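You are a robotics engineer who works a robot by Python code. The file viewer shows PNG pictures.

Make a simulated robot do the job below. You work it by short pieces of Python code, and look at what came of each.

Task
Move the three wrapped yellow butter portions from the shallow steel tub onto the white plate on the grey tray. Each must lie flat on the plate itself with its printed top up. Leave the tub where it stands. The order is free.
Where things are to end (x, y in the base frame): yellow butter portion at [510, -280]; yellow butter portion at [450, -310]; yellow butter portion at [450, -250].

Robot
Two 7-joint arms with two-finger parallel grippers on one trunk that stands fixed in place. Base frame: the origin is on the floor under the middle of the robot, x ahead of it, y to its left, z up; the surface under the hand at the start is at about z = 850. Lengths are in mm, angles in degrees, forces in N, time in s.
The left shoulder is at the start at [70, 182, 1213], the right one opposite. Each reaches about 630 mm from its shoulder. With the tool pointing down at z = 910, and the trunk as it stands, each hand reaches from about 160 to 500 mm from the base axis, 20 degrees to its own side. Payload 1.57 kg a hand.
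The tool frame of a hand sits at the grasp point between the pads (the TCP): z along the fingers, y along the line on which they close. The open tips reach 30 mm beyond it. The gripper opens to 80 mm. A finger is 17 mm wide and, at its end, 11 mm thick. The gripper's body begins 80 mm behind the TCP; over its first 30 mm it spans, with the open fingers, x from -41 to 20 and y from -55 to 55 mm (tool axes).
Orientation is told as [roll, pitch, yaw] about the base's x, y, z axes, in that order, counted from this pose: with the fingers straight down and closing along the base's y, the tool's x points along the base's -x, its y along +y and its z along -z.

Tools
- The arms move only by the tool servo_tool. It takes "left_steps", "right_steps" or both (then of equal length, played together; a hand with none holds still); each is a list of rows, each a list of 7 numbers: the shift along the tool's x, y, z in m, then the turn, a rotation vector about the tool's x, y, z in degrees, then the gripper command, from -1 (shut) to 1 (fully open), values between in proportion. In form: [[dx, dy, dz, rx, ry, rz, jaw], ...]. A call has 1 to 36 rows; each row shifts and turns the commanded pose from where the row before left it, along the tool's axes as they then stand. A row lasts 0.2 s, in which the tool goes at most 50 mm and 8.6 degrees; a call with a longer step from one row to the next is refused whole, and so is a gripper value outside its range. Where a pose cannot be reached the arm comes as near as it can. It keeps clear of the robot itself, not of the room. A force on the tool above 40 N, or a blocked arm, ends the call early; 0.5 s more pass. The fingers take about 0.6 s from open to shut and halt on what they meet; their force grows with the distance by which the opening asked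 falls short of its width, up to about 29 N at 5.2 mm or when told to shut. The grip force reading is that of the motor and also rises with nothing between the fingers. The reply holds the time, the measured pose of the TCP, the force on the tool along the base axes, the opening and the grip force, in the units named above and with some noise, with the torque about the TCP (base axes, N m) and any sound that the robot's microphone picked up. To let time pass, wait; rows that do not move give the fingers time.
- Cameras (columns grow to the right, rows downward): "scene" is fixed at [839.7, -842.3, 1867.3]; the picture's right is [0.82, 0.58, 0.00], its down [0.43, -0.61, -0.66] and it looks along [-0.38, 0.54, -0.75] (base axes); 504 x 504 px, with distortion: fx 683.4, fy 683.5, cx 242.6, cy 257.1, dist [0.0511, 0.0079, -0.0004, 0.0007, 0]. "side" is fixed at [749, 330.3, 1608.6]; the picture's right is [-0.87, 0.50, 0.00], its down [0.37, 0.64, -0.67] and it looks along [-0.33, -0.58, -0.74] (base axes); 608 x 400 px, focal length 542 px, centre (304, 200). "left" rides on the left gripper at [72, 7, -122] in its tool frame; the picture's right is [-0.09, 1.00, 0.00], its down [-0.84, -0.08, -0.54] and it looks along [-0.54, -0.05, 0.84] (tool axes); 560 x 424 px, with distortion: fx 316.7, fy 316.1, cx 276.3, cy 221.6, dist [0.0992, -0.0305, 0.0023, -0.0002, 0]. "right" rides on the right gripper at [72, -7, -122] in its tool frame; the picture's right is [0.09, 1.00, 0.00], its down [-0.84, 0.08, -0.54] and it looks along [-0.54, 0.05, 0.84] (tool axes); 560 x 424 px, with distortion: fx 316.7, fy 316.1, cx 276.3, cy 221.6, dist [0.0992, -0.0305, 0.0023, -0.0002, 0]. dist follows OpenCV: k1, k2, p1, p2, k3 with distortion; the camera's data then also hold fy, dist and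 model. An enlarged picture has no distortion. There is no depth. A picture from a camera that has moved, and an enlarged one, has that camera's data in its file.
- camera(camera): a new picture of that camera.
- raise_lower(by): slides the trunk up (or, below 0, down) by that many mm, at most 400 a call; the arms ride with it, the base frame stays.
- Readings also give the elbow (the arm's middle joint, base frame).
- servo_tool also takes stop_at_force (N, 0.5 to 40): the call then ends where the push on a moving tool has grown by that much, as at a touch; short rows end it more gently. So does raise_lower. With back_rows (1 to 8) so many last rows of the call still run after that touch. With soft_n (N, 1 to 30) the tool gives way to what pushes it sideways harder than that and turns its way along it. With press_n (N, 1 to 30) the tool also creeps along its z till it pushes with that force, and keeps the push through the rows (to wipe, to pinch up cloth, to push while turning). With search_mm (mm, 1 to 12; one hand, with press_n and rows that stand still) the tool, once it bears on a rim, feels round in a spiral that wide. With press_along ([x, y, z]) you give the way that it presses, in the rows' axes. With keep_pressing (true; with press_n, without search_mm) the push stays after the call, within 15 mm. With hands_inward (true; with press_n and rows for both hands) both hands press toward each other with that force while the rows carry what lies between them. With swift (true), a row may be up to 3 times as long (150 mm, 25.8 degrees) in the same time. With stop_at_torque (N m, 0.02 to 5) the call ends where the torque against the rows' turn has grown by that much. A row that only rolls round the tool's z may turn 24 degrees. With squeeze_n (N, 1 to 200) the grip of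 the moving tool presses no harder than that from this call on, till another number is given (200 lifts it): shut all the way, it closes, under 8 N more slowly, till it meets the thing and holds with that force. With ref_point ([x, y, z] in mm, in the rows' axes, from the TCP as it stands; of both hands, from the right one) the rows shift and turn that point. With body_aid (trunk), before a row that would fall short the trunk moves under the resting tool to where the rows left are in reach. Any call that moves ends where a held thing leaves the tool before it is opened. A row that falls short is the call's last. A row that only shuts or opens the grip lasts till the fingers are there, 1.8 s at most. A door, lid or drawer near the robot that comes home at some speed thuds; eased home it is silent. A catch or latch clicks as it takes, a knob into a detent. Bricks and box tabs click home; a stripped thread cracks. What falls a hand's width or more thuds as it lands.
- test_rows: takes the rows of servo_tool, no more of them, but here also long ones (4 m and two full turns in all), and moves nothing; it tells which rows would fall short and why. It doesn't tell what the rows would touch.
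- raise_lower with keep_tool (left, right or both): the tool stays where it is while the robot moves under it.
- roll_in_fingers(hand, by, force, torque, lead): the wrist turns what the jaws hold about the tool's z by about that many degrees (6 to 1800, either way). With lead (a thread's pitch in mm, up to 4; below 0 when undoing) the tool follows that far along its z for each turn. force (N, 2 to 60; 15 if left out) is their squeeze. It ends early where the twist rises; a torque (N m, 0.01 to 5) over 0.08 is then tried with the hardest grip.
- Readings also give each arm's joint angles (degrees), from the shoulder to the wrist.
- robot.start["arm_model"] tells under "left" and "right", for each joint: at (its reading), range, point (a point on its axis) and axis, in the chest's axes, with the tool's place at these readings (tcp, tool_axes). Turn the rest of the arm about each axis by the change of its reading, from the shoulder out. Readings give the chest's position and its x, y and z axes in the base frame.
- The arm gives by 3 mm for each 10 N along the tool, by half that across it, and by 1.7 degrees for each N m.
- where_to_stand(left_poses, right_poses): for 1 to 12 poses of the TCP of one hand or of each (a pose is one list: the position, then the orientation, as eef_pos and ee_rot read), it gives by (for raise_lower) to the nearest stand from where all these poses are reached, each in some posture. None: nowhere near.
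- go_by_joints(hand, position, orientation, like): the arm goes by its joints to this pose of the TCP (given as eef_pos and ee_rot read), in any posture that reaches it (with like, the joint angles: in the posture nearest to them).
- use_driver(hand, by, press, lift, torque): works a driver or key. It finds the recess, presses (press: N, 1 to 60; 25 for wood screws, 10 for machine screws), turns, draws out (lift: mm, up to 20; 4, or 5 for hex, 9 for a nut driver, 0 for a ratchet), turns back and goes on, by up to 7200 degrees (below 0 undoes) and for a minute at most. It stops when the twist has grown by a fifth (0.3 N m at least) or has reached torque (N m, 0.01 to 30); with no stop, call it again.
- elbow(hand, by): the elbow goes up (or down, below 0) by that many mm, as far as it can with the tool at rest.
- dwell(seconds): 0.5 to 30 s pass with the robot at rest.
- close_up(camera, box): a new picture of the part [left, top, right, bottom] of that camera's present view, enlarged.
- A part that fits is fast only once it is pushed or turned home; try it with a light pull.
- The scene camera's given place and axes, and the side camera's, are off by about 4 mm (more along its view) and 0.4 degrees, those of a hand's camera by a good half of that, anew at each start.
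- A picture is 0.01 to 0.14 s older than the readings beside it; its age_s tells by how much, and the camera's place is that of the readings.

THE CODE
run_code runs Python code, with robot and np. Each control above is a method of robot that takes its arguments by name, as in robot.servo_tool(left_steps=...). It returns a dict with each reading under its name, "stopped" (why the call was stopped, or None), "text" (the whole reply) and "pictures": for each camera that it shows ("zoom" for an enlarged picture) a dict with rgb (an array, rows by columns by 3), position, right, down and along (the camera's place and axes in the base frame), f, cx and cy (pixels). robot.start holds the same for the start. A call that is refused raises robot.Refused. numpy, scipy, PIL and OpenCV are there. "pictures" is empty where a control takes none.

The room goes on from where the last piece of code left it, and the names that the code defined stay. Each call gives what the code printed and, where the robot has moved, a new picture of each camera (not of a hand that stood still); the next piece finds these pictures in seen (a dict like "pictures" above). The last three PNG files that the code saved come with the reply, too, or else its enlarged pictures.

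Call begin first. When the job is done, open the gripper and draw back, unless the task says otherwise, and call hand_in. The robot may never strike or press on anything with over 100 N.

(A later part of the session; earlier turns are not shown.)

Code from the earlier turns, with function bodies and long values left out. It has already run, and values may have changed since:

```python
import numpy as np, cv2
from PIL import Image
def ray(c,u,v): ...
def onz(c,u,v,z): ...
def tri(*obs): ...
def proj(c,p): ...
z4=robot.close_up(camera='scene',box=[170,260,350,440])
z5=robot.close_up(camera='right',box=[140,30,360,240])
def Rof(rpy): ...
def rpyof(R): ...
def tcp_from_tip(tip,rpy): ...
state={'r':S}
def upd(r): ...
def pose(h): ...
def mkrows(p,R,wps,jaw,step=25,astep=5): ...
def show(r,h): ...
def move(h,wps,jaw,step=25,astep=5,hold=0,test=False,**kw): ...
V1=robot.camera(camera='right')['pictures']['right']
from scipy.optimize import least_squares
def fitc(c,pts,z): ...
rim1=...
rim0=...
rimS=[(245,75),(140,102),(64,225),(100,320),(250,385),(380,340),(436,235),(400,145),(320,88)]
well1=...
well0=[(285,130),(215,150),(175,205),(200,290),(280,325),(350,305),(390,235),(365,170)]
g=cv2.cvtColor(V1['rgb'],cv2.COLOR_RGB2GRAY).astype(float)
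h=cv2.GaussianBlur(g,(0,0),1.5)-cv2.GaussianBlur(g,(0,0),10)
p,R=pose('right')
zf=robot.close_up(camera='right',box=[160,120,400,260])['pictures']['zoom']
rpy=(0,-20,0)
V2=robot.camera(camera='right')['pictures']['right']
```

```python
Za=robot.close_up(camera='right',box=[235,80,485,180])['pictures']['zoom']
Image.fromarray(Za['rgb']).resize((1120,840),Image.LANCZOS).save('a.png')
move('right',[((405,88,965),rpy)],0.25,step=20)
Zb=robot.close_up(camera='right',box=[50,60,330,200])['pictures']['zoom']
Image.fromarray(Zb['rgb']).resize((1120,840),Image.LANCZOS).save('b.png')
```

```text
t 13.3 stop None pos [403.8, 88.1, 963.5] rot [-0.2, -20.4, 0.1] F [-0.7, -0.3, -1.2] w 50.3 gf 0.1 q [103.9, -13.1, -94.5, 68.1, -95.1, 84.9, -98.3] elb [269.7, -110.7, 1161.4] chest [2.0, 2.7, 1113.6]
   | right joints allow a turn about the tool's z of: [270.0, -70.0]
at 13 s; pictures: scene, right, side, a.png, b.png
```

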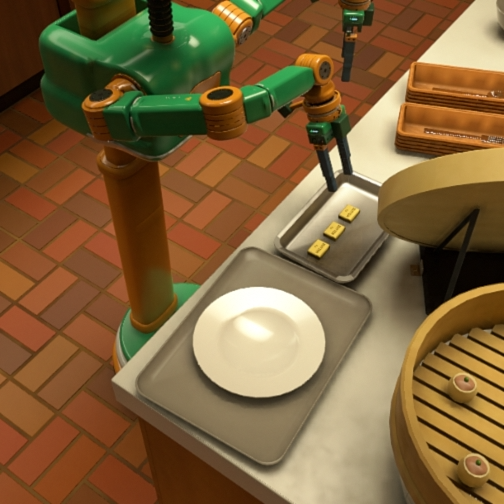

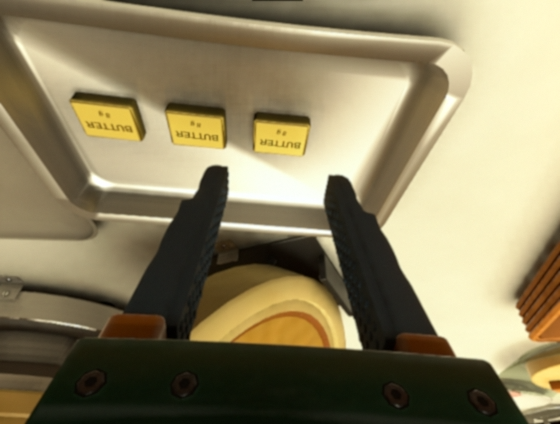

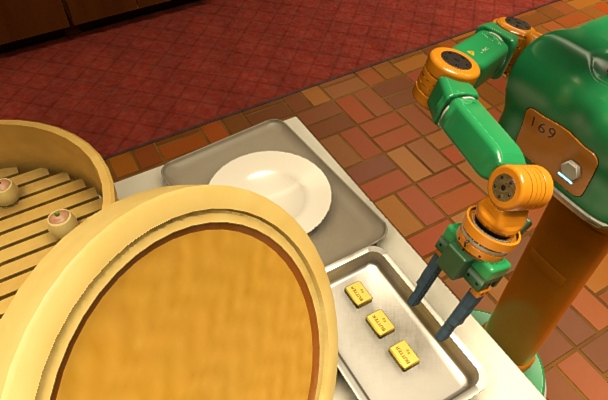

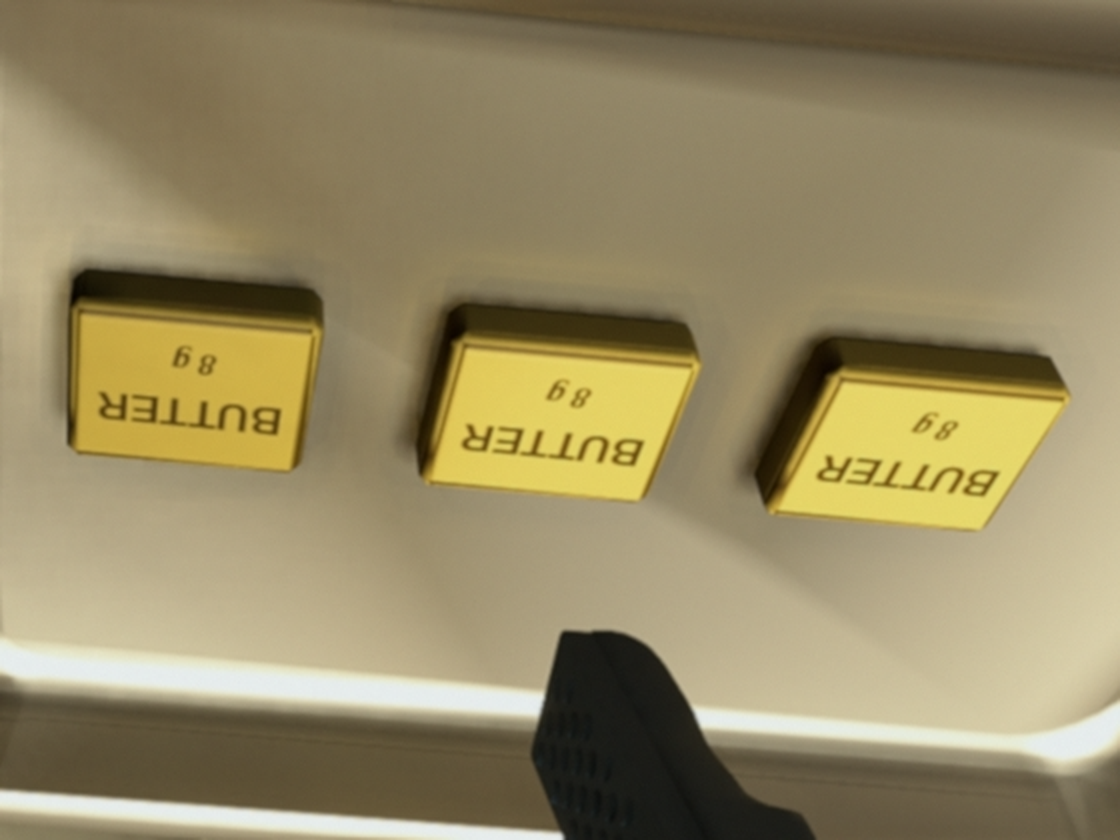

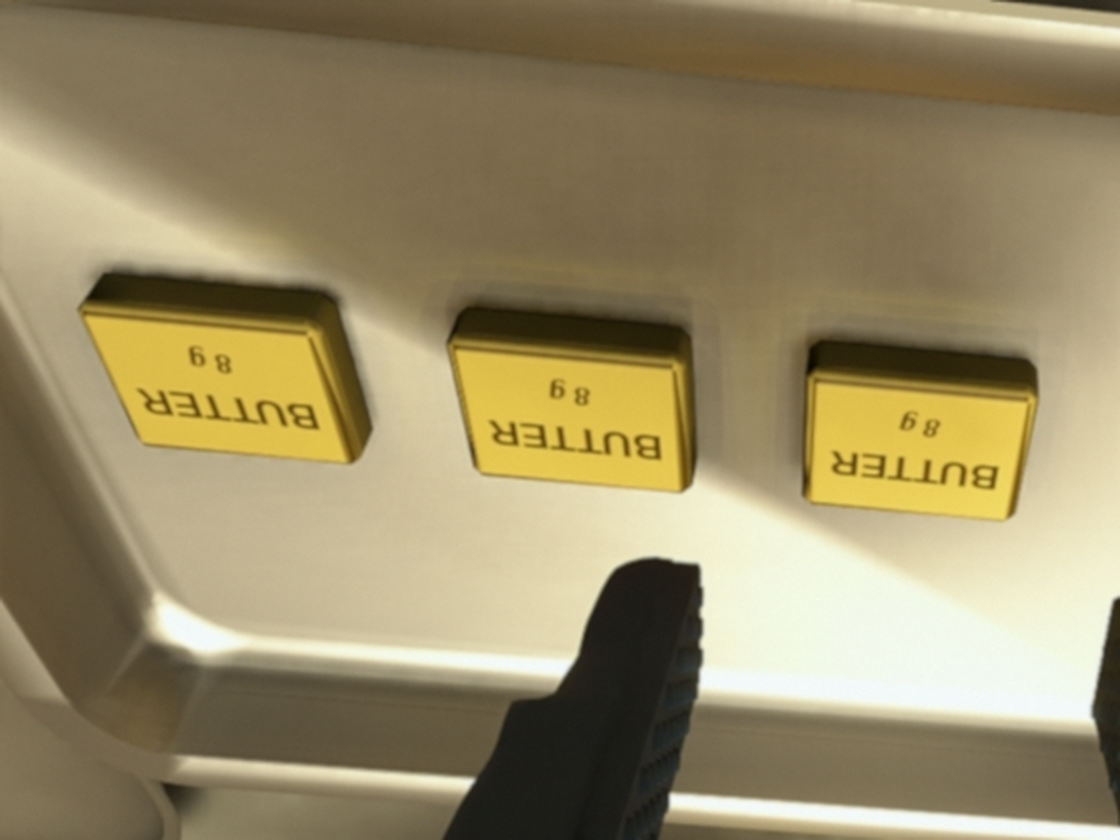

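```python
A=[[(79,311),(313,330),(292,470),(77,452)],[(465,346),(693,366),(640,500),(432,483)],[(841,379),(1062,401),(981,530),(776,513)]]
B=[[(84,314),(309,333),(347,462),(143,445)],[(455,347),(675,367),(680,490),(480,474)],[(815,379),(1028,401),(1007,519),(811,503)]]
for a,b in zip(A,B):
    c=[tri((Za,u/2,v/2),(Zb,s/2,t/2)) for (u,v),(s,t) in zip(a,b)]
    print(c); print('centre',np.mean([x[0] for x in c],0))
print('bottom',tri((Za,88/2,269/2),(Zb,106/2,273/2)),tri((Za,466/2,304/2),(Zb,469/2,308/2)),tri((Za,836/2,338/2),(Zb,821/2,341/2)))
# camera corrected with the fingertips
p,R=pose('right'); w=state['r']['right_grip_width']/2
print([2*proj(Zb,p+R@np.array(q)).round(1) for q in [(8.5,-w,30),(-8.5,-w,30),(8.5,w,30),(-8.5,w,30)]])
```

```text
[(array([427.1, -47.2, 867. ]), [0.2, 0.2]), (array([426.6, -11.1, 867. ]), [0.2, 0.2]), (array([452. , -10.9, 868.5]), [0.1, 0.1]), (array([452.8, -46.9, 868. ]), [0.1, 0.1])]
centre [439.625 -29.025 867.625]
[(array([426.5,  12.6, 867.3]), [0.1, 0.1]), (array([426.4,  48.5, 867.1]), [0.2, 0.2]), (array([451.7,  48.3, 868.5]), [0.0, 0.0]), (array([451.7,  12.8, 868.9]), [0.0, 0.0])]
centre [439.075  30.55  867.95 ]
[(array([425.9,  71.8, 867.7]), [0.1, 0.1]), (array([426.1, 107.4, 867.7]), [0.2, 0.2]), (array([451.9, 107.8, 868.1]), [0.1, 0.1]), (array([452. ,  72. , 868.3]), [0.1, 0.1])]
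centre [438.975  89.75  867.95 ]
bottom (array([425.4, -46.6, 857.9]), [0.1, 0.1]) (array([425. ,  13.1, 858.4]), [0.2, 0.2]) (array([424.1,  72.1, 859.5]), [0.2, 0.2])
[array([710. , 557.8]), array([708.4, 679. ]), array([1111.2,  591.8]), array([1088.4,  709.6])]
at 13 s; pictures: none, as the robot has not moved
```

```python
def tip(h='right'):
    p,R=pose(h); return (p+30*R[:,2]).round(1)
def snap(name='a.png',box=[190,110,370,250]):
    z=robot.close_up(camera='right',box=box)['pictures']['zoom']
    Image.fromarray(z['rgb']).save(name); return z
rpy=(0,-20,0)
move('right',[(tcp_from_tip((441.5,90,905),rpy),rpy),(tcp_from_tip((441.5,90,880),rpy),rpy)],0.2,step=10,hold=2)
print(tip())
z=snap()
s=robot.close_up(camera='side',box=[340,280,470,400])['pictures']['zoom']; Image.fromarray(s['rgb']).save('b.png')
s=robot.close_up(camera='scene',box=[290,160,400,270])['pictures']['zoom']; Image.fromarray(s['rgb']).save('c.png')
```

```text
t 16.2 stop None pos [430.8, 91.2, 909.8] rot [0.2, -19.8, -0.1] F [1.1, 0.8, 0.7] w 48.0 gf 0.0 q [94.7, -17.2, -100.0, 55.2, -99.0, 77.0, -105.3] elb [273.8, -96.2, 1127.7] chest [2.2, 2.5, 1113.6]
   | right joints allow a turn about the tool's z of: [280.0, -60.0]
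[441.   91.3 881.6]
at 16 s; pictures: scene, right, side, a.png, b.png, c.png
```

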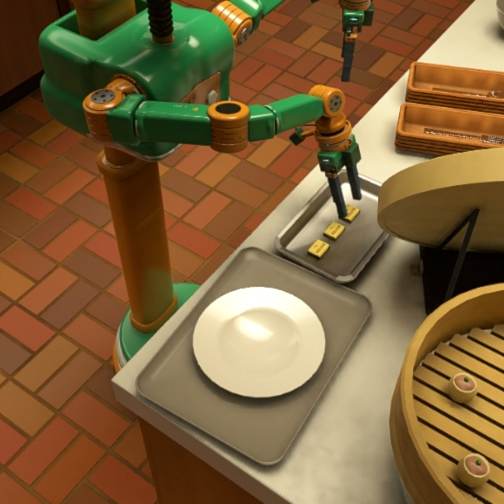

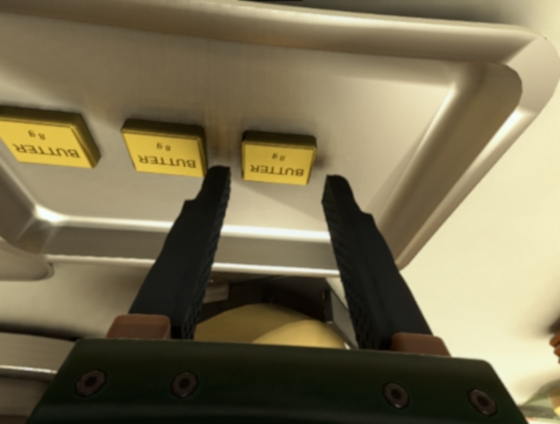

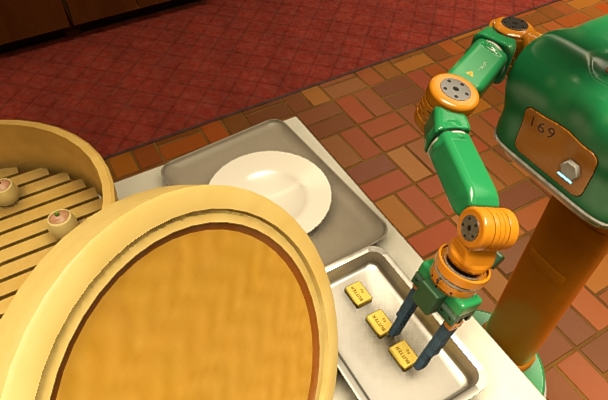

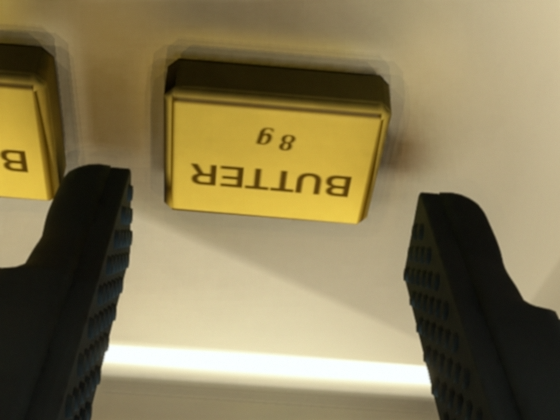

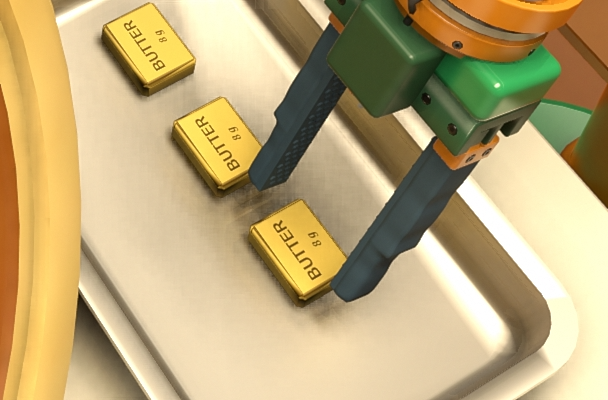

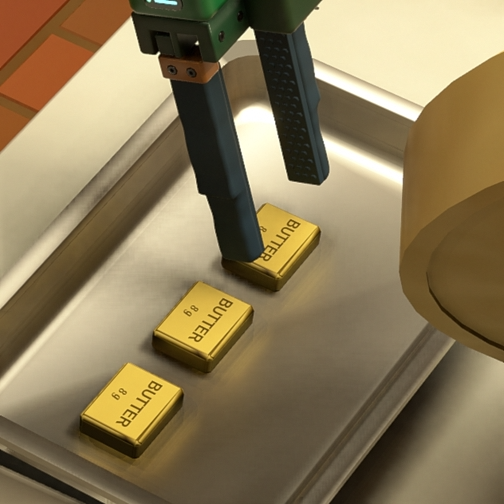

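```python
print([onz(z,*q,868).round(1) for q in [(174,97),(383,117),(359,222),(172,208)]])
t=tip()
print('fingers',[onz(z,*q,t[2]-2.9).round(1) for q in [(130,169),(420,193)]],[onz(z,*q,t[2]+2.9).round(1) for q in [(122,290),(404,275)]])
def vmove(d,jaw,step,hold=0,**kw):
    p,R=pose('right'); d=np.array(d,float); n=max(1,int(np.ceil(np.linalg.norm(d)/step)))
    rows=[[float(x) for x in R.T@d/n/1000]+[0,0,0,jaw]]*n+[[0,0,0,0,0,0,jaw]]*hold
    r=upd(robot.servo_tool(right_steps=rows,**kw)); show(r,'right'); print('   tip',tip()); return r
vmove((0,-0.8,-12),0.2,3,stop_at_force=3)
vmove((0,0,-14),0.2,0.7,stop_at_force=2.5)
z=snap()
```

```text
[array([426.6,  72.5, 868. ]), array([426.9, 108.5, 868. ]), array([452.9, 108.6, 868. ]), array([453.2,  72.3, 868. ])]
fingers [array([433.9,  66. , 878.7]), array([433.8, 115.7, 878.7])] [array([459.1,  64.5, 884.5]), array([448.7, 115.6, 884.5])]
t 17.7 stop None pos [431.4, 87.9, 896.9] rot [0.2, -19.8, -0.1] F [0.2, 0.2, 0.0] w 48.0 gf 0.1 q [93.1, -16.9, -101.2, 55.5, -99.9, 75.6, -104.6] elb [270.7, -98.8, 1118.3] chest [2.2, 2.6, 1113.6]
   | right joints allow a turn about the tool's z of: [280.0, -60.0]
   tip [441.6  88.  868.7]
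t 21.9 stop stopped in row 19 (right hand): the force on the tool changed by as much as was asked; the commanded pose now lies on the row's line, as far along as the tool got pos [431.8, 89.8, 884.8] rot [0.1, -19.8, -0.1] F [0.9, 0.1, 1.2] w 48.0 gf 0.0 q [91.3, -17.7, -102.4, 54.0, -100.8, 74.2, -104.8] elb [270.0, -94.5, 1113.9] chest [2.1, 2.6, 1113.6]
   | right joints allow a turn about the tool's z of: [280.0, -60.0]
   | stopped in row 19 (right hand): the force on the tool changed by as much as was asked; the commanded pose now lies on the row's line, as far along as the tool got
   tip [442.   89.8 856.6]
at 22 s; pictures: scene, right, side, a.png
```

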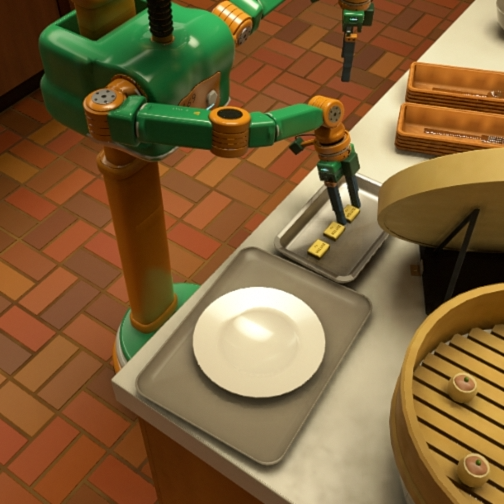

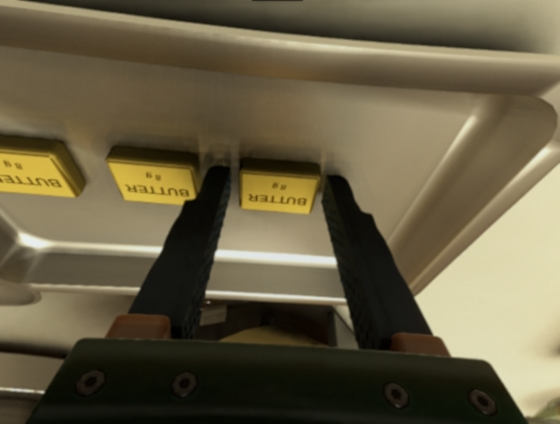

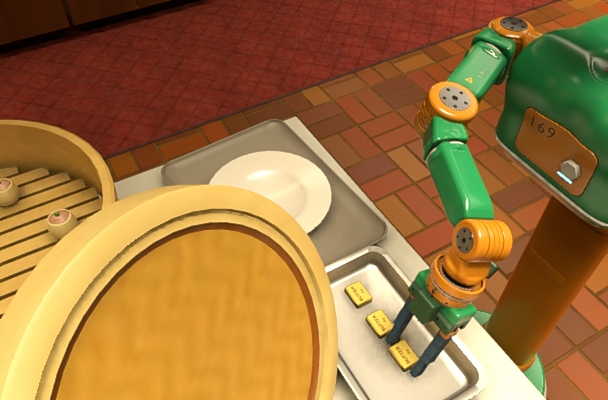

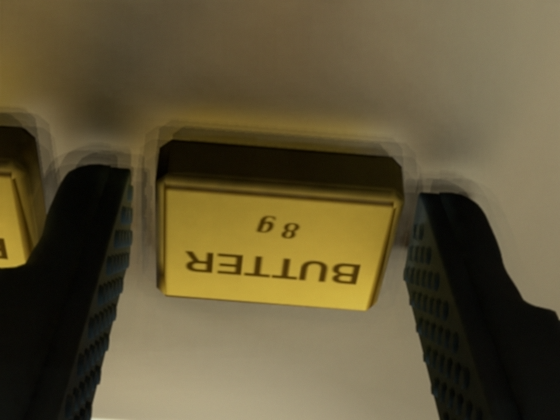

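```python
vmove((0,0.5,2),0.2,2,hold=1)
r=upd(robot.servo_tool(right_steps=[[0,0,0,0,0,0,-1]]*4,squeeze_n=6)); show(r,'right'); g_tip=tip(); print(g_tip)
z=snap('a.png')
```

```text
t 22.6 stop None pos [432.9, 90.1, 886.5] rot [0.2, -19.8, -0.1] F [0.2, -0.1, 0.8] w 48.0 gf 0.1 q [91.5, -17.8, -102.2, 53.6, -100.6, 74.4, -105.1] elb [275.8, -96.9, 1111.9] chest [2.1, 2.7, 1113.6]
   | right joints allow a turn about the tool's z of: [280.0, -60.0]
   tip [443.1  90.2 858.3]
t 24.2 stop None pos [432.4, 90.0, 886.8] rot [0.2, -19.9, -0.1] F [0.4, -0.8, 1.2] w 39.4 gf 5.0 q [91.6, -17.7, -102.3, 54.2, -100.7, 74.4, -104.7] elb [272.3, -94.8, 1114.0] chest [2.0, 2.5, 1113.6]
   | right joints allow a turn about the tool's z of: [280.0, -60.0]
[442.6  90.1 858.6]
at 24 s; pictures: scene, right, side, a.png
```

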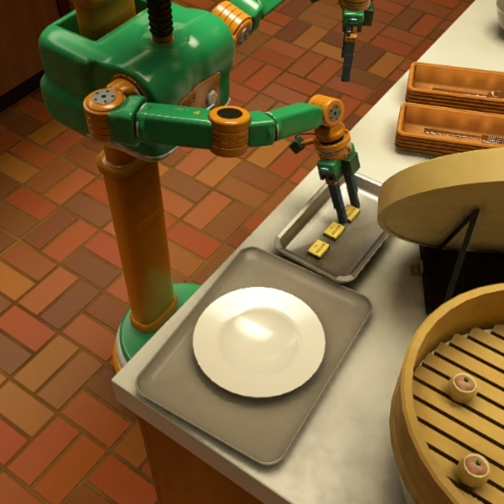

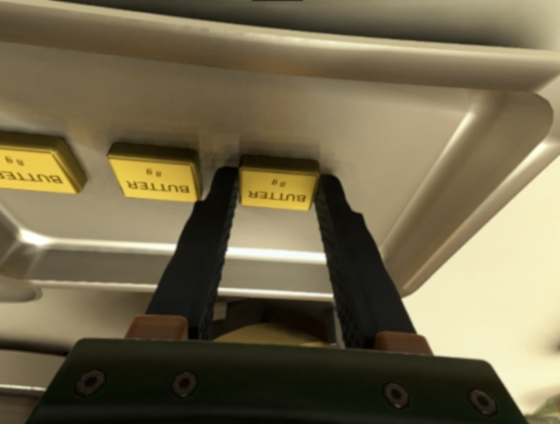

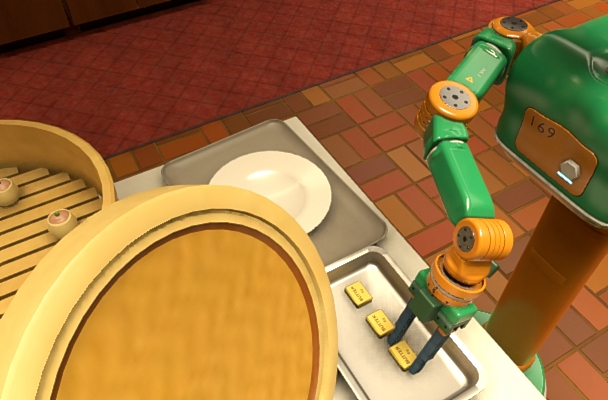

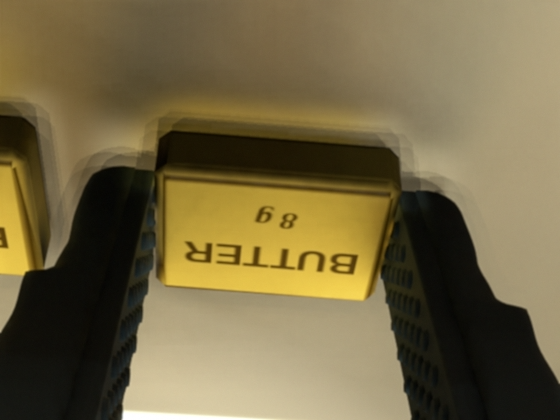

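```python
vmove((0,0,15),-1,3)
vmove((-5,0,55),-1,10,hold=1)
z=snap('a.png')
move('right',[(tcp_from_tip((440,-100,930),rpy),rpy),(tcp_from_tip((480,-240,925),rpy),rpy),(tcp_from_tip((512.5,-280,900),rpy),rpy)],-1,step=16,test=True)
```

```text
t 25.6 stop None pos [430.7, 89.4, 901.8] rot [0.2, -19.9, -0.1] F [0.8, 0.6, 0.5] w 39.4 gf 4.8 q [93.8, -17.1, -100.8, 55.4, -99.5, 76.1, -104.9] elb [273.3, -96.2, 1125.3] chest [2.1, 2.6, 1113.6]
   | right joints allow a turn about the tool's z of: [280.0, -60.0]
   tip [440.9  89.5 873.6]
t 27.2 stop None pos [425.7, 87.5, 957.8] rot [0.2, -19.8, -0.1] F [0.1, 0.0, -0.7] w 39.4 gf 4.7 q [101.7, -16.0, -95.3, 56.8, -94.9, 82.7, -106.4] elb [269.9, -97.4, 1154.5] chest [2.1, 2.6, 1113.6]
   | right joints allow a turn about the tool's z of: [280.0, -60.0]
   tip [435.9  87.6 929.6]
26 every row is in reach
at 27 s; pictures: scene, right, side, a.png
```

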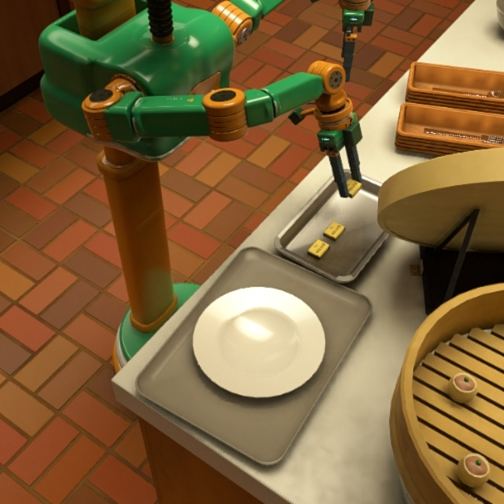

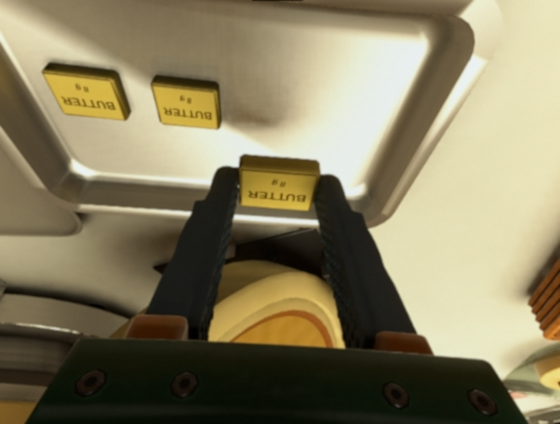

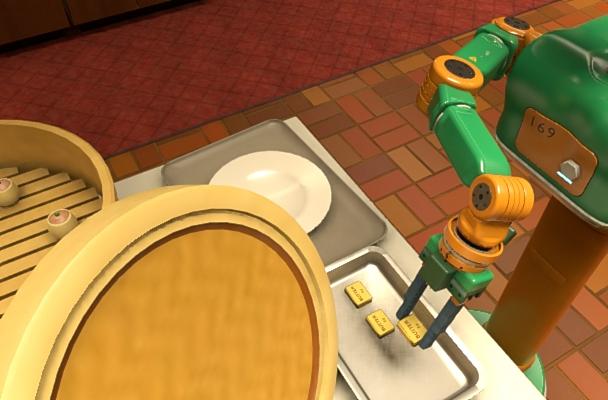

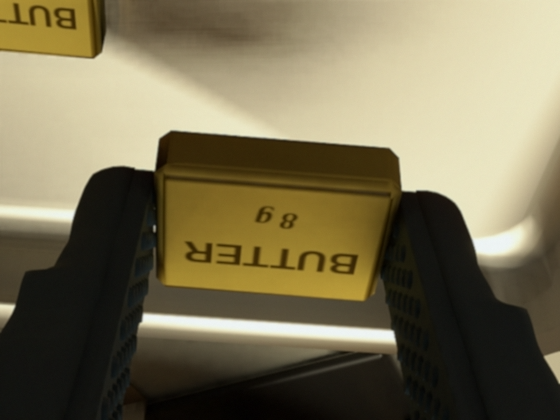

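```python
move('right',[(tcp_from_tip((440,-100,930),rpy),rpy),(tcp_from_tip((480,-240,925),rpy),rpy),(tcp_from_tip((512,-280,895),rpy),rpy)],-1,step=16,hold=2)
print(tip())
z=snap('a.png')
s=robot.close_up(camera='scene',box=[180,260,340,420])['pictures']['zoom']; Image.fromarray(s['rgb']).save('c.png')
```

```text
t 33.9 stop None pos [502.5, -277.5, 921.7] rot [0.1, -20.3, 0.0] F [-0.2, 0.2, -0.4] w 39.4 gf 5.3 q [94.8, 48.5, -96.8, 70.0, -93.5, 69.1, -157.3] elb [232.9, -328.8, 1121.7] chest [2.0, 0.3, 1114.4]
   | right joints allow a turn about the tool's z of: [330.0, -10.0]
[ 512.9 -277.4  893.6]
at 34 s; pictures: scene, right, side, a.png, c.png
```

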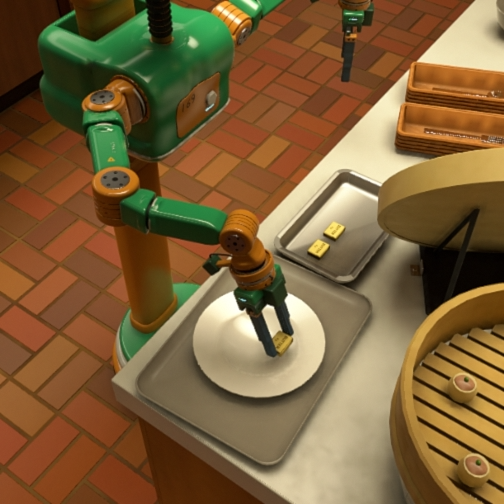

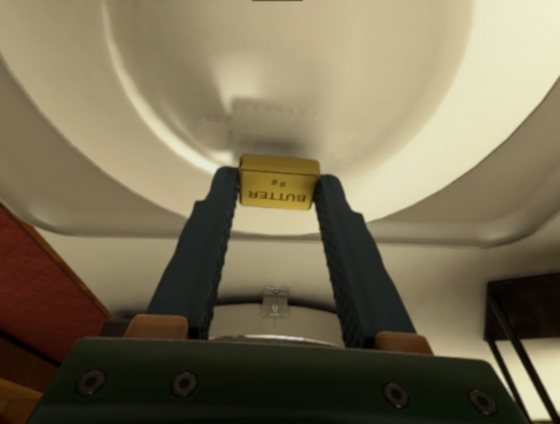

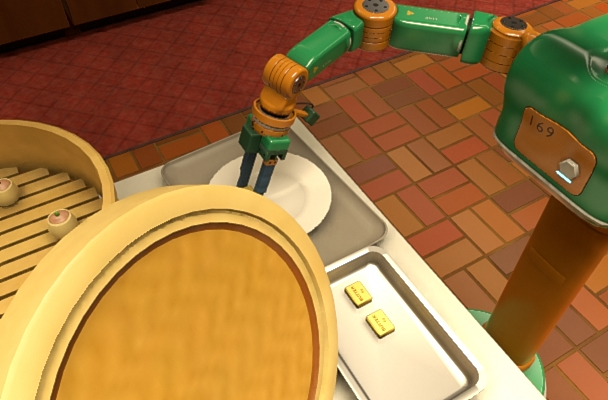

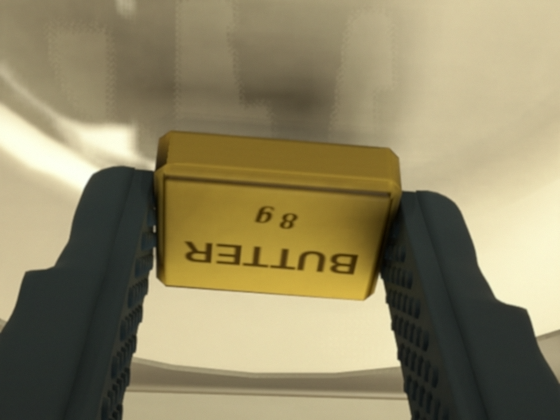

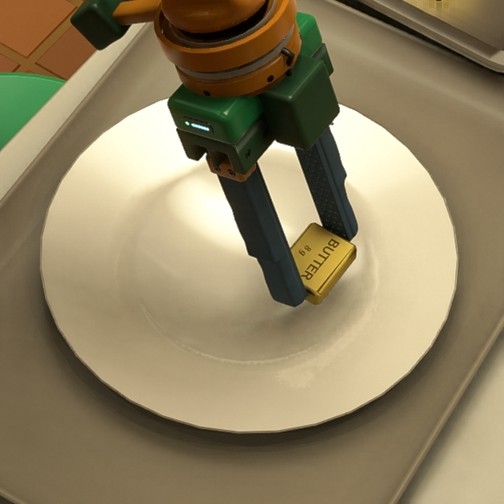

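```python
t=tip()
vmove((511.5-t[0],-280-t[1],878-t[2]),-1,3,stop_at_force=2.5)
if not state['r']['stopped']:
    vmove((0,0,-21),-1,0.7,stop_at_force=2)
z=snap('a.png')
s=robot.close_up(camera='scene',box=[220,300,320,400])['pictures']['zoom']; Image.fromarray(s['rgb']).save('c.png')
```

```text
t 35.6 stop None pos [501.9, -279.3, 908.2] rot [0.2, -20.3, 0.0] F [-0.7, 0.8, 0.0] w 39.4 gf 4.5 q [92.6, 48.7, -97.1, 70.0, -94.2, 66.7, -157.2] elb [231.8, -330.0, 1119.5] chest [2.0, 0.2, 1114.4]
   | right joints allow a turn about the tool's z of: [330.0, -10.0]
   tip [ 512.3 -279.2  880.1]
t 39.3 stop stopped in row 16 (right hand): the force on the tool changed by as much as was asked; the commanded pose now lies on the row's line, as far along as the tool got pos [501.5, -279.9, 898.1] rot [0.2, -20.3, -0.1] F [-0.1, 0.0, 1.5] w 39.4 gf 5.1 q [91.2, 48.6, -97.3, 69.7, -94.6, 65.2, -157.2] elb [232.0, -329.2, 1114.5] chest [1.7, 0.3, 1114.4]
   | right joints allow a turn about the tool's z of: [330.0, -10.0]
   | stopped in row 16 (right hand): the force on the tool changed by as much as was asked; the commanded pose now lies on the row's line, as far along as the tool got
   tip [ 511.9 -279.8  870. ]
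at 39 s; pictures: scene, right, side, a.png, c.png
```

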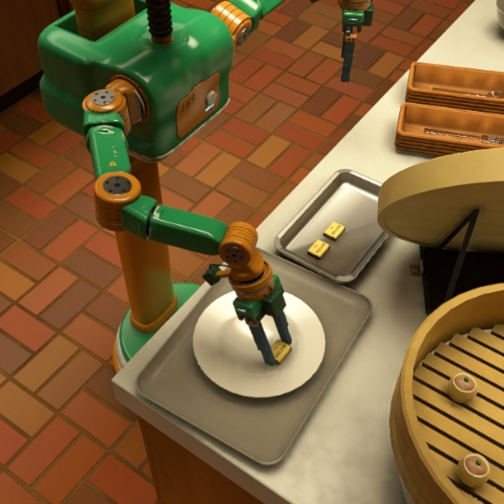

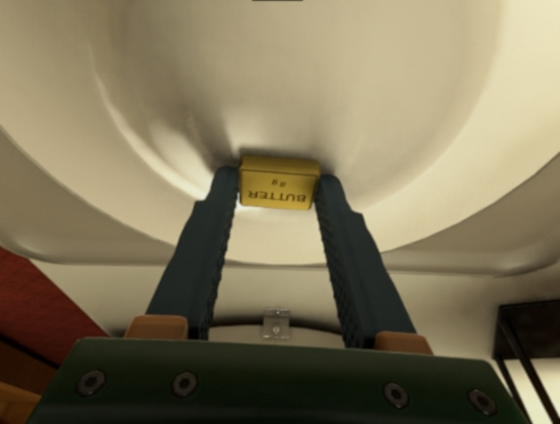

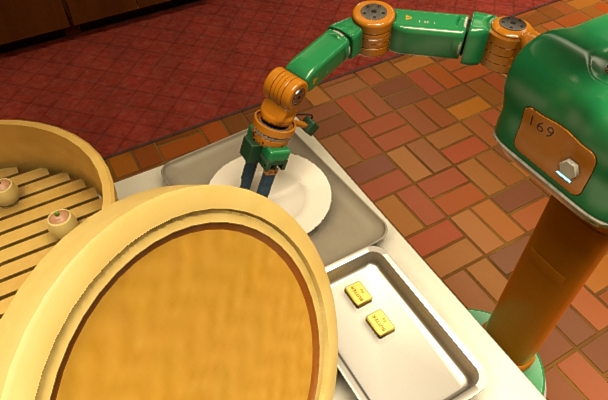

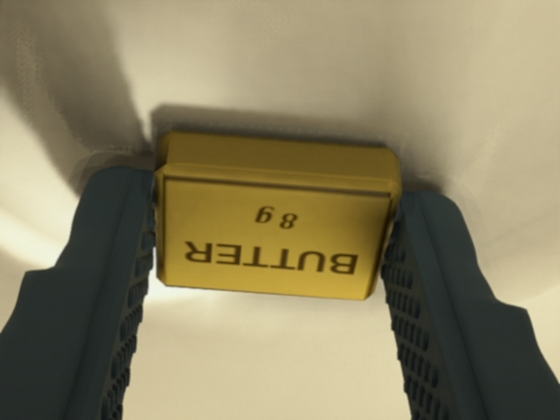

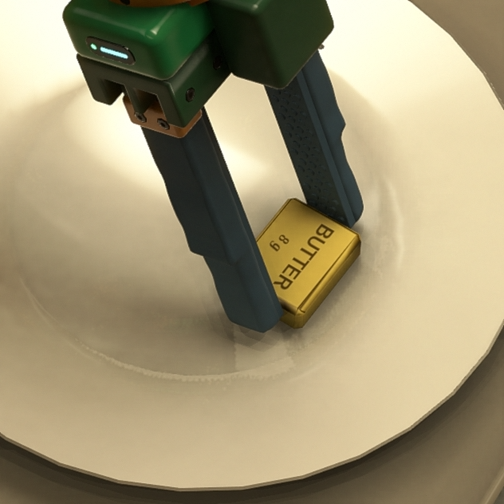

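```python
r=upd(robot.servo_tool(right_steps=[[0,0,0,0,0,0,0.18]]*4)); show(r,'right')
z=snap('a.png')
vmove((0,0,18),0.18,3)
vmove((-15,0,40),0.18,10,hold=1)
zz=snap('b.png',box=[190,50,370,190])
s=robot.close_up(camera='scene',box=[220,300,320,400])['pictures']['zoom']; Image.fromarray(s['rgb']).save('c.png')
```

```text
t 40.5 stop None pos [501.9, -280.3, 897.9] rot [0.2, -20.2, 0.2] F [0.3, 1.5, 0.6] w 47.7 gf 0.0 q [91.2, 48.5, -97.3, 69.4, -94.6, 65.2, -157.4] elb [232.0, -329.2, 1114.5] chest [2.0, 0.3, 1114.4]
   | right joints allow a turn about the tool's z of: [330.0, -10.0]
t 42.3 stop None pos [501.9, -280.1, 914.9] rot [0.2, -20.2, 0.1] F [0.0, 0.1, 0.4] w 47.7 gf 0.1 q [93.6, 48.8, -96.5, 69.9, -93.9, 68.3, -157.6] elb [230.2, -333.8, 1121.3] chest [1.9, 0.3, 1114.4]
   | right joints allow a turn about the tool's z of: [330.0, -10.0]
   tip [ 512.3 -280.   886.7]
t 43.6 stop None pos [486.2, -279.1, 955.4] rot [0.2, -20.3, 0.1] F [0.1, 1.2, -0.5] w 47.7 gf 0.1 q [99.6, 52.9, -94.9, 77.2, -93.3, 75.3, -155.1] elb [216.3, -341.4, 1137.7] chest [1.6, 0.3, 1114.4]
   | right joints allow a turn about the tool's z of: [320.0, -10.0]
   tip [ 496.6 -279.   927.3]
at 44 s; pictures: scene, right, side, a.png, b.png, c.png
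```

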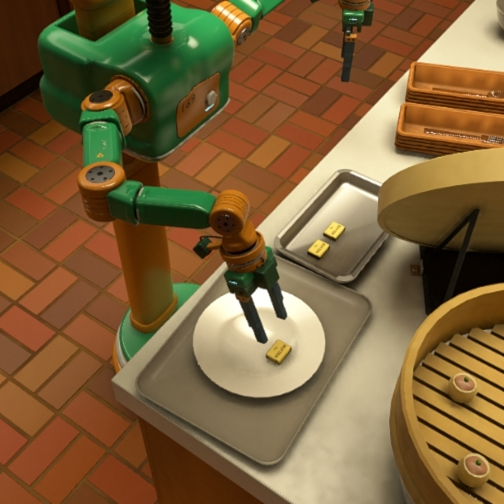

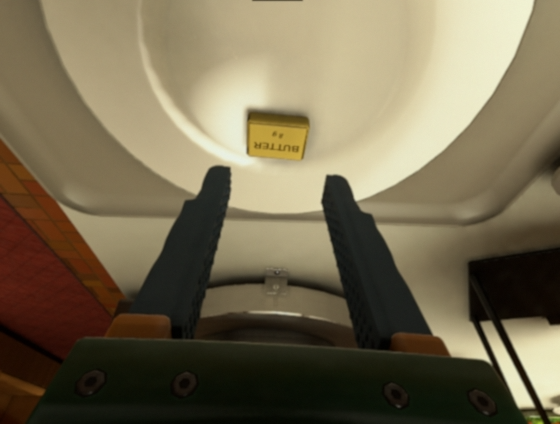

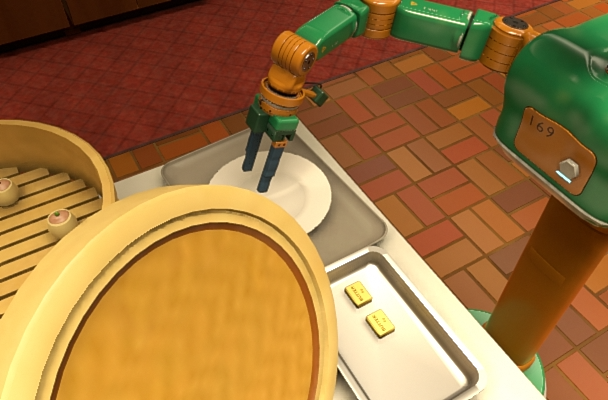

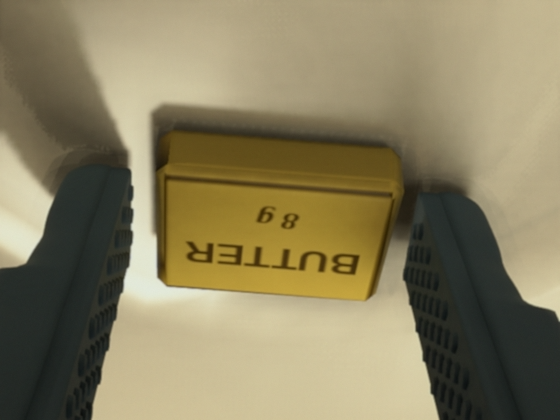

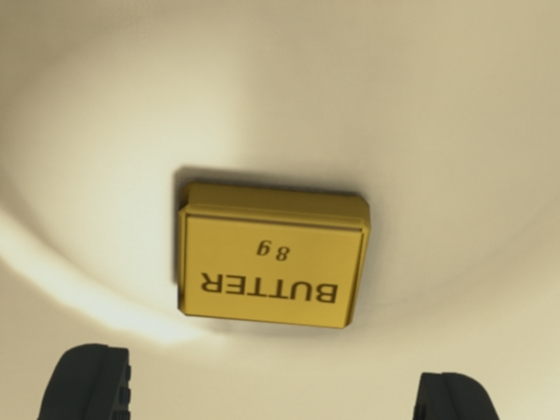

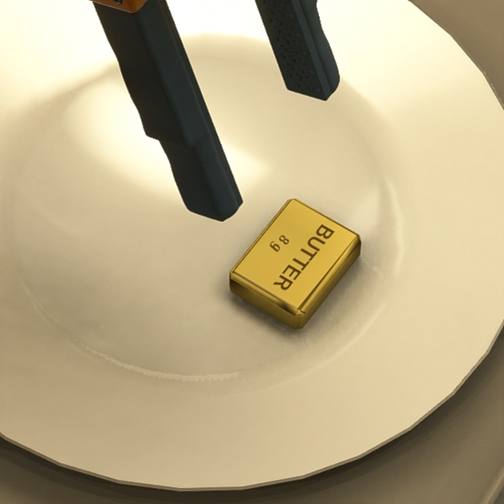

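```python
print([onz(zz,*q,879.4).round(1) for q in [(187,215),(362,229),(344,326),(185,314)]])
for tg in [(452,-309,870),(452,-251,870)]:
    move('right',[(tcp_from_tip(np.array(tg)+[0,0,50],rpy),rpy),(tcp_from_tip(tg,rpy),rpy)],0.2,test=True)
move('right',[(tcp_from_tip((440,-130,935),rpy),rpy),(tcp_from_tip((440,30,930),rpy),rpy)],0.2,step=22)
move('right',[(tcp_from_tip((441.5,30.3,880),rpy),rpy)],0.2,step=10,hold=2)
print(tip())
z=snap()
```

```text
[array([ 496.3, -296.7,  879.4]), array([ 495.8, -261.3,  879.4]), array([ 521.8, -261.1,  879.4]), array([ 522.4, -296.6,  879.4])]
5 every row is in reach
5 every row is in reach
t 47.3 stop None pos [430.6, 31.2, 958.5] rot [-0.2, -19.8, -0.2] F [-0.1, -0.3, 0.7] w 47.7 gf 0.1 q [102.0, -0.1, -94.5, 75.7, -96.6, 83.8, -103.4] elb [282.7, -158.9, 1153.7] chest [1.9, 1.0, 1111.7]
   | right joints allow a turn about the tool's z of: [280.0, -60.0]
t 49.7 stop None pos [430.9, 28.9, 907.3] rot [0.1, -20.3, 0.3] F [0.3, 0.0, -0.2] w 47.7 gf 0.0 q [95.8, 0.9, -99.5, 78.5, -102.6, 77.6, -100.1] elb [286.6, -161.0, 1131.7] chest [1.9, 1.3, 1111.7]
   | right joints allow a turn about the tool's z of: [300.0, -70.0]
[441.3  29.  879.2]
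at 50 s; pictures: scene, right, side, a.png
```

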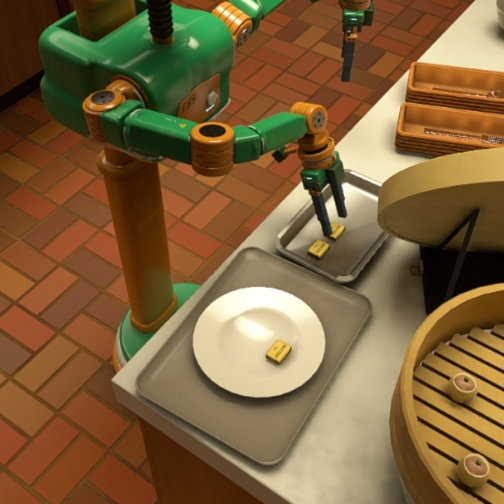

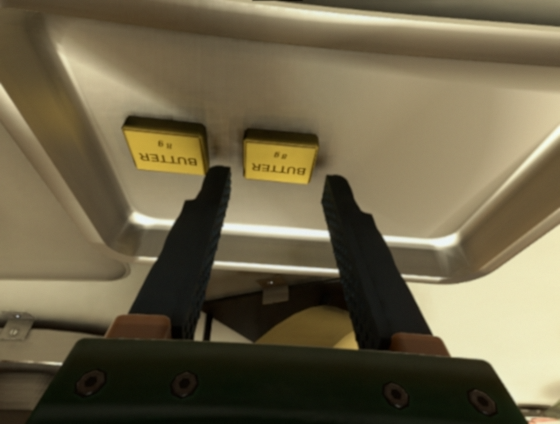

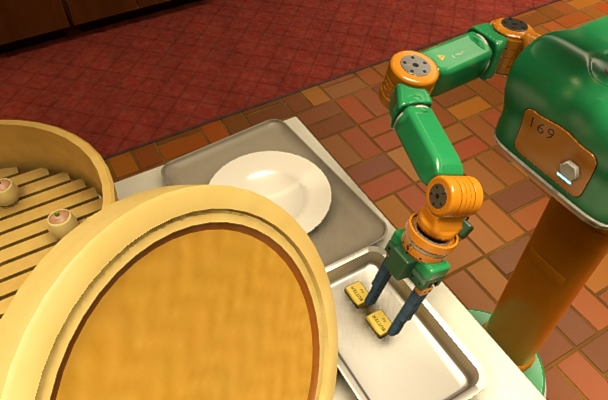

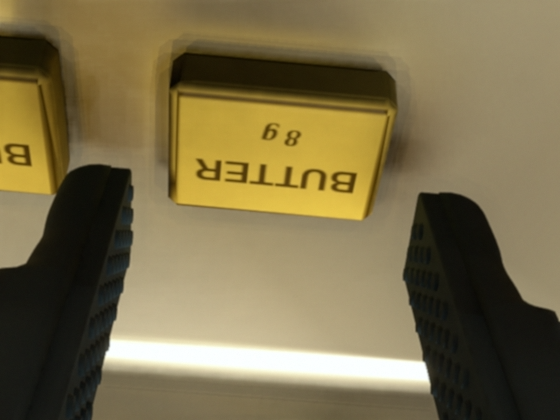

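```python
vmove((0,1.2,-10),0.2,2.5,stop_at_force=3)
t=tip()
vmove((441.7-t[0],30.2-t[1],859-t[2]),0.2,1,hold=1,stop_at_force=2.5)
z=snap()
```

```text
t 51.2 stop None pos [432.1, 28.5, 897.4] rot [0.0, -20.3, 0.3] F [0.3, -0.5, -0.4] w 47.7 gf 0.1 q [94.4, 0.6, -100.5, 78.1, -103.8, 76.4, -99.6] elb [287.2, -165.7, 1126.8] chest [1.9, 1.3, 1111.7]
   | right joints allow a turn about the tool's z of: [300.0, -70.0]
   tip [442.5  28.6 869.3]
t 54.0 stop None pos [430.5, 30.5, 886.8] rot [0.1, -20.3, 0.3] F [0.6, -0.1, 0.5] w 47.7 gf 0.0 q [93.0, 0.1, -101.6, 77.8, -105.0, 75.2, -98.8] elb [289.0, -162.8, 1120.0] chest [1.9, 1.4, 1111.7]
   | right joints allow a turn about the tool's z of: [300.0, -70.0]
   tip [440.9  30.6 858.7]
at 54 s; pictures: scene, right, side, a.png
```

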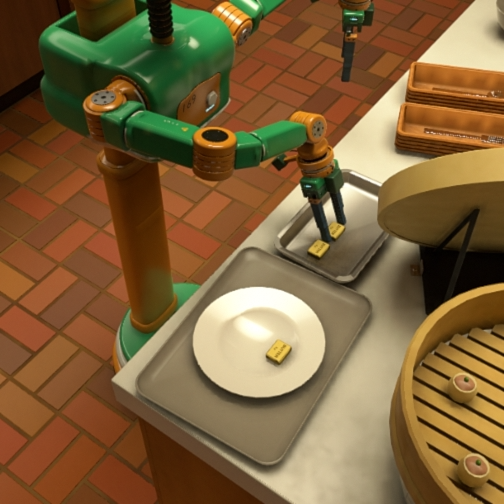

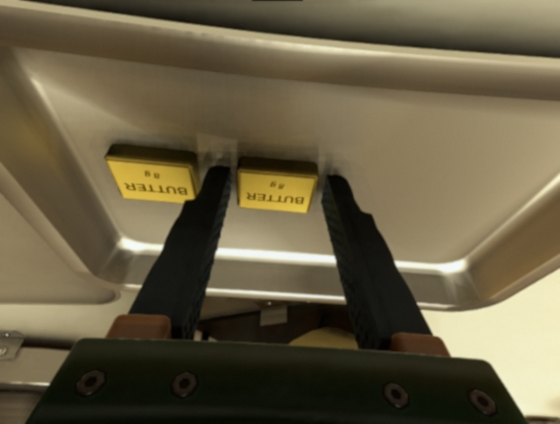

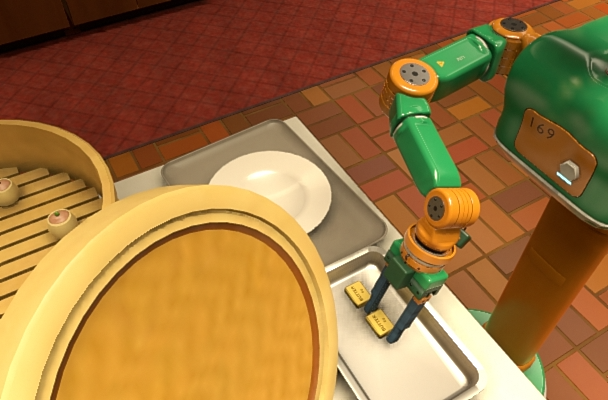

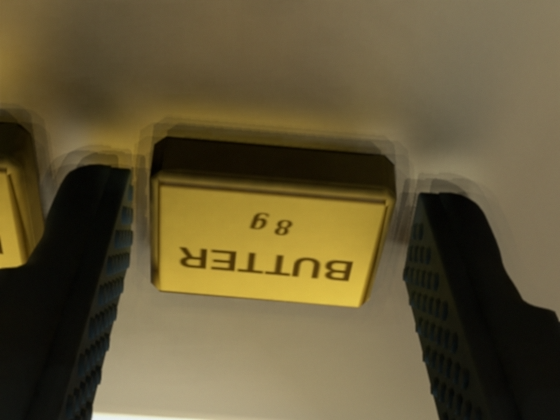

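```python
r=upd(robot.servo_tool(right_steps=[[0,0,0,0,0,0,-1]]*4,squeeze_n=6)); show(r,'right'); g_tip=tip(); print(g_tip)
z=snap('a.png')
vmove((0,0,15),-1,3)
vmove((-3,0,55),-1,10,hold=1)
z=snap('b.png')
```

```text
t 55.5 stop None pos [430.6, 30.6, 886.9] rot [-0.1, -20.2, 0.2] F [0.3, 0.1, 0.2] w 39.5 gf 7.7 q [93.0, -0.2, -101.5, 77.3, -104.8, 75.4, -99.2] elb [286.6, -158.3, 1118.1] chest [1.7, 1.3, 1111.7]
   | right joints allow a turn about the tool's z of: [300.0, -70.0]
[441.   30.6 858.7]
t 56.8 stop None pos [429.5, 29.8, 900.6] rot [-0.1, -20.0, 0.4] F [0.7, 0.0, 0.0] w 39.5 gf 7.9 q [95.0, 0.2, -100.0, 77.8, -103.0, 77.1, -99.9] elb [288.8, -161.0, 1130.8] chest [1.9, 1.4, 1111.7]
   | right joints allow a turn about the tool's z of: [300.0, -70.0]
   tip [439.8  29.8 872.4]
t 58.4 stop None pos [426.8, 31.6, 957.6] rot [-0.1, -20.0, 0.2] F [-0.1, 1.1, -0.1] w 39.5 gf 7.4 q [102.1, 0.8, -94.7, 78.0, -96.9, 83.6, -102.3] elb [283.1, -164.4, 1154.1] chest [1.8, 1.4, 1111.7]
   | right joints allow a turn about the tool's z of: [280.0, -70.0]
   tip [437.1  31.6 929.4]
at 58 s; pictures: scene, right, side, a.png, b.png
```

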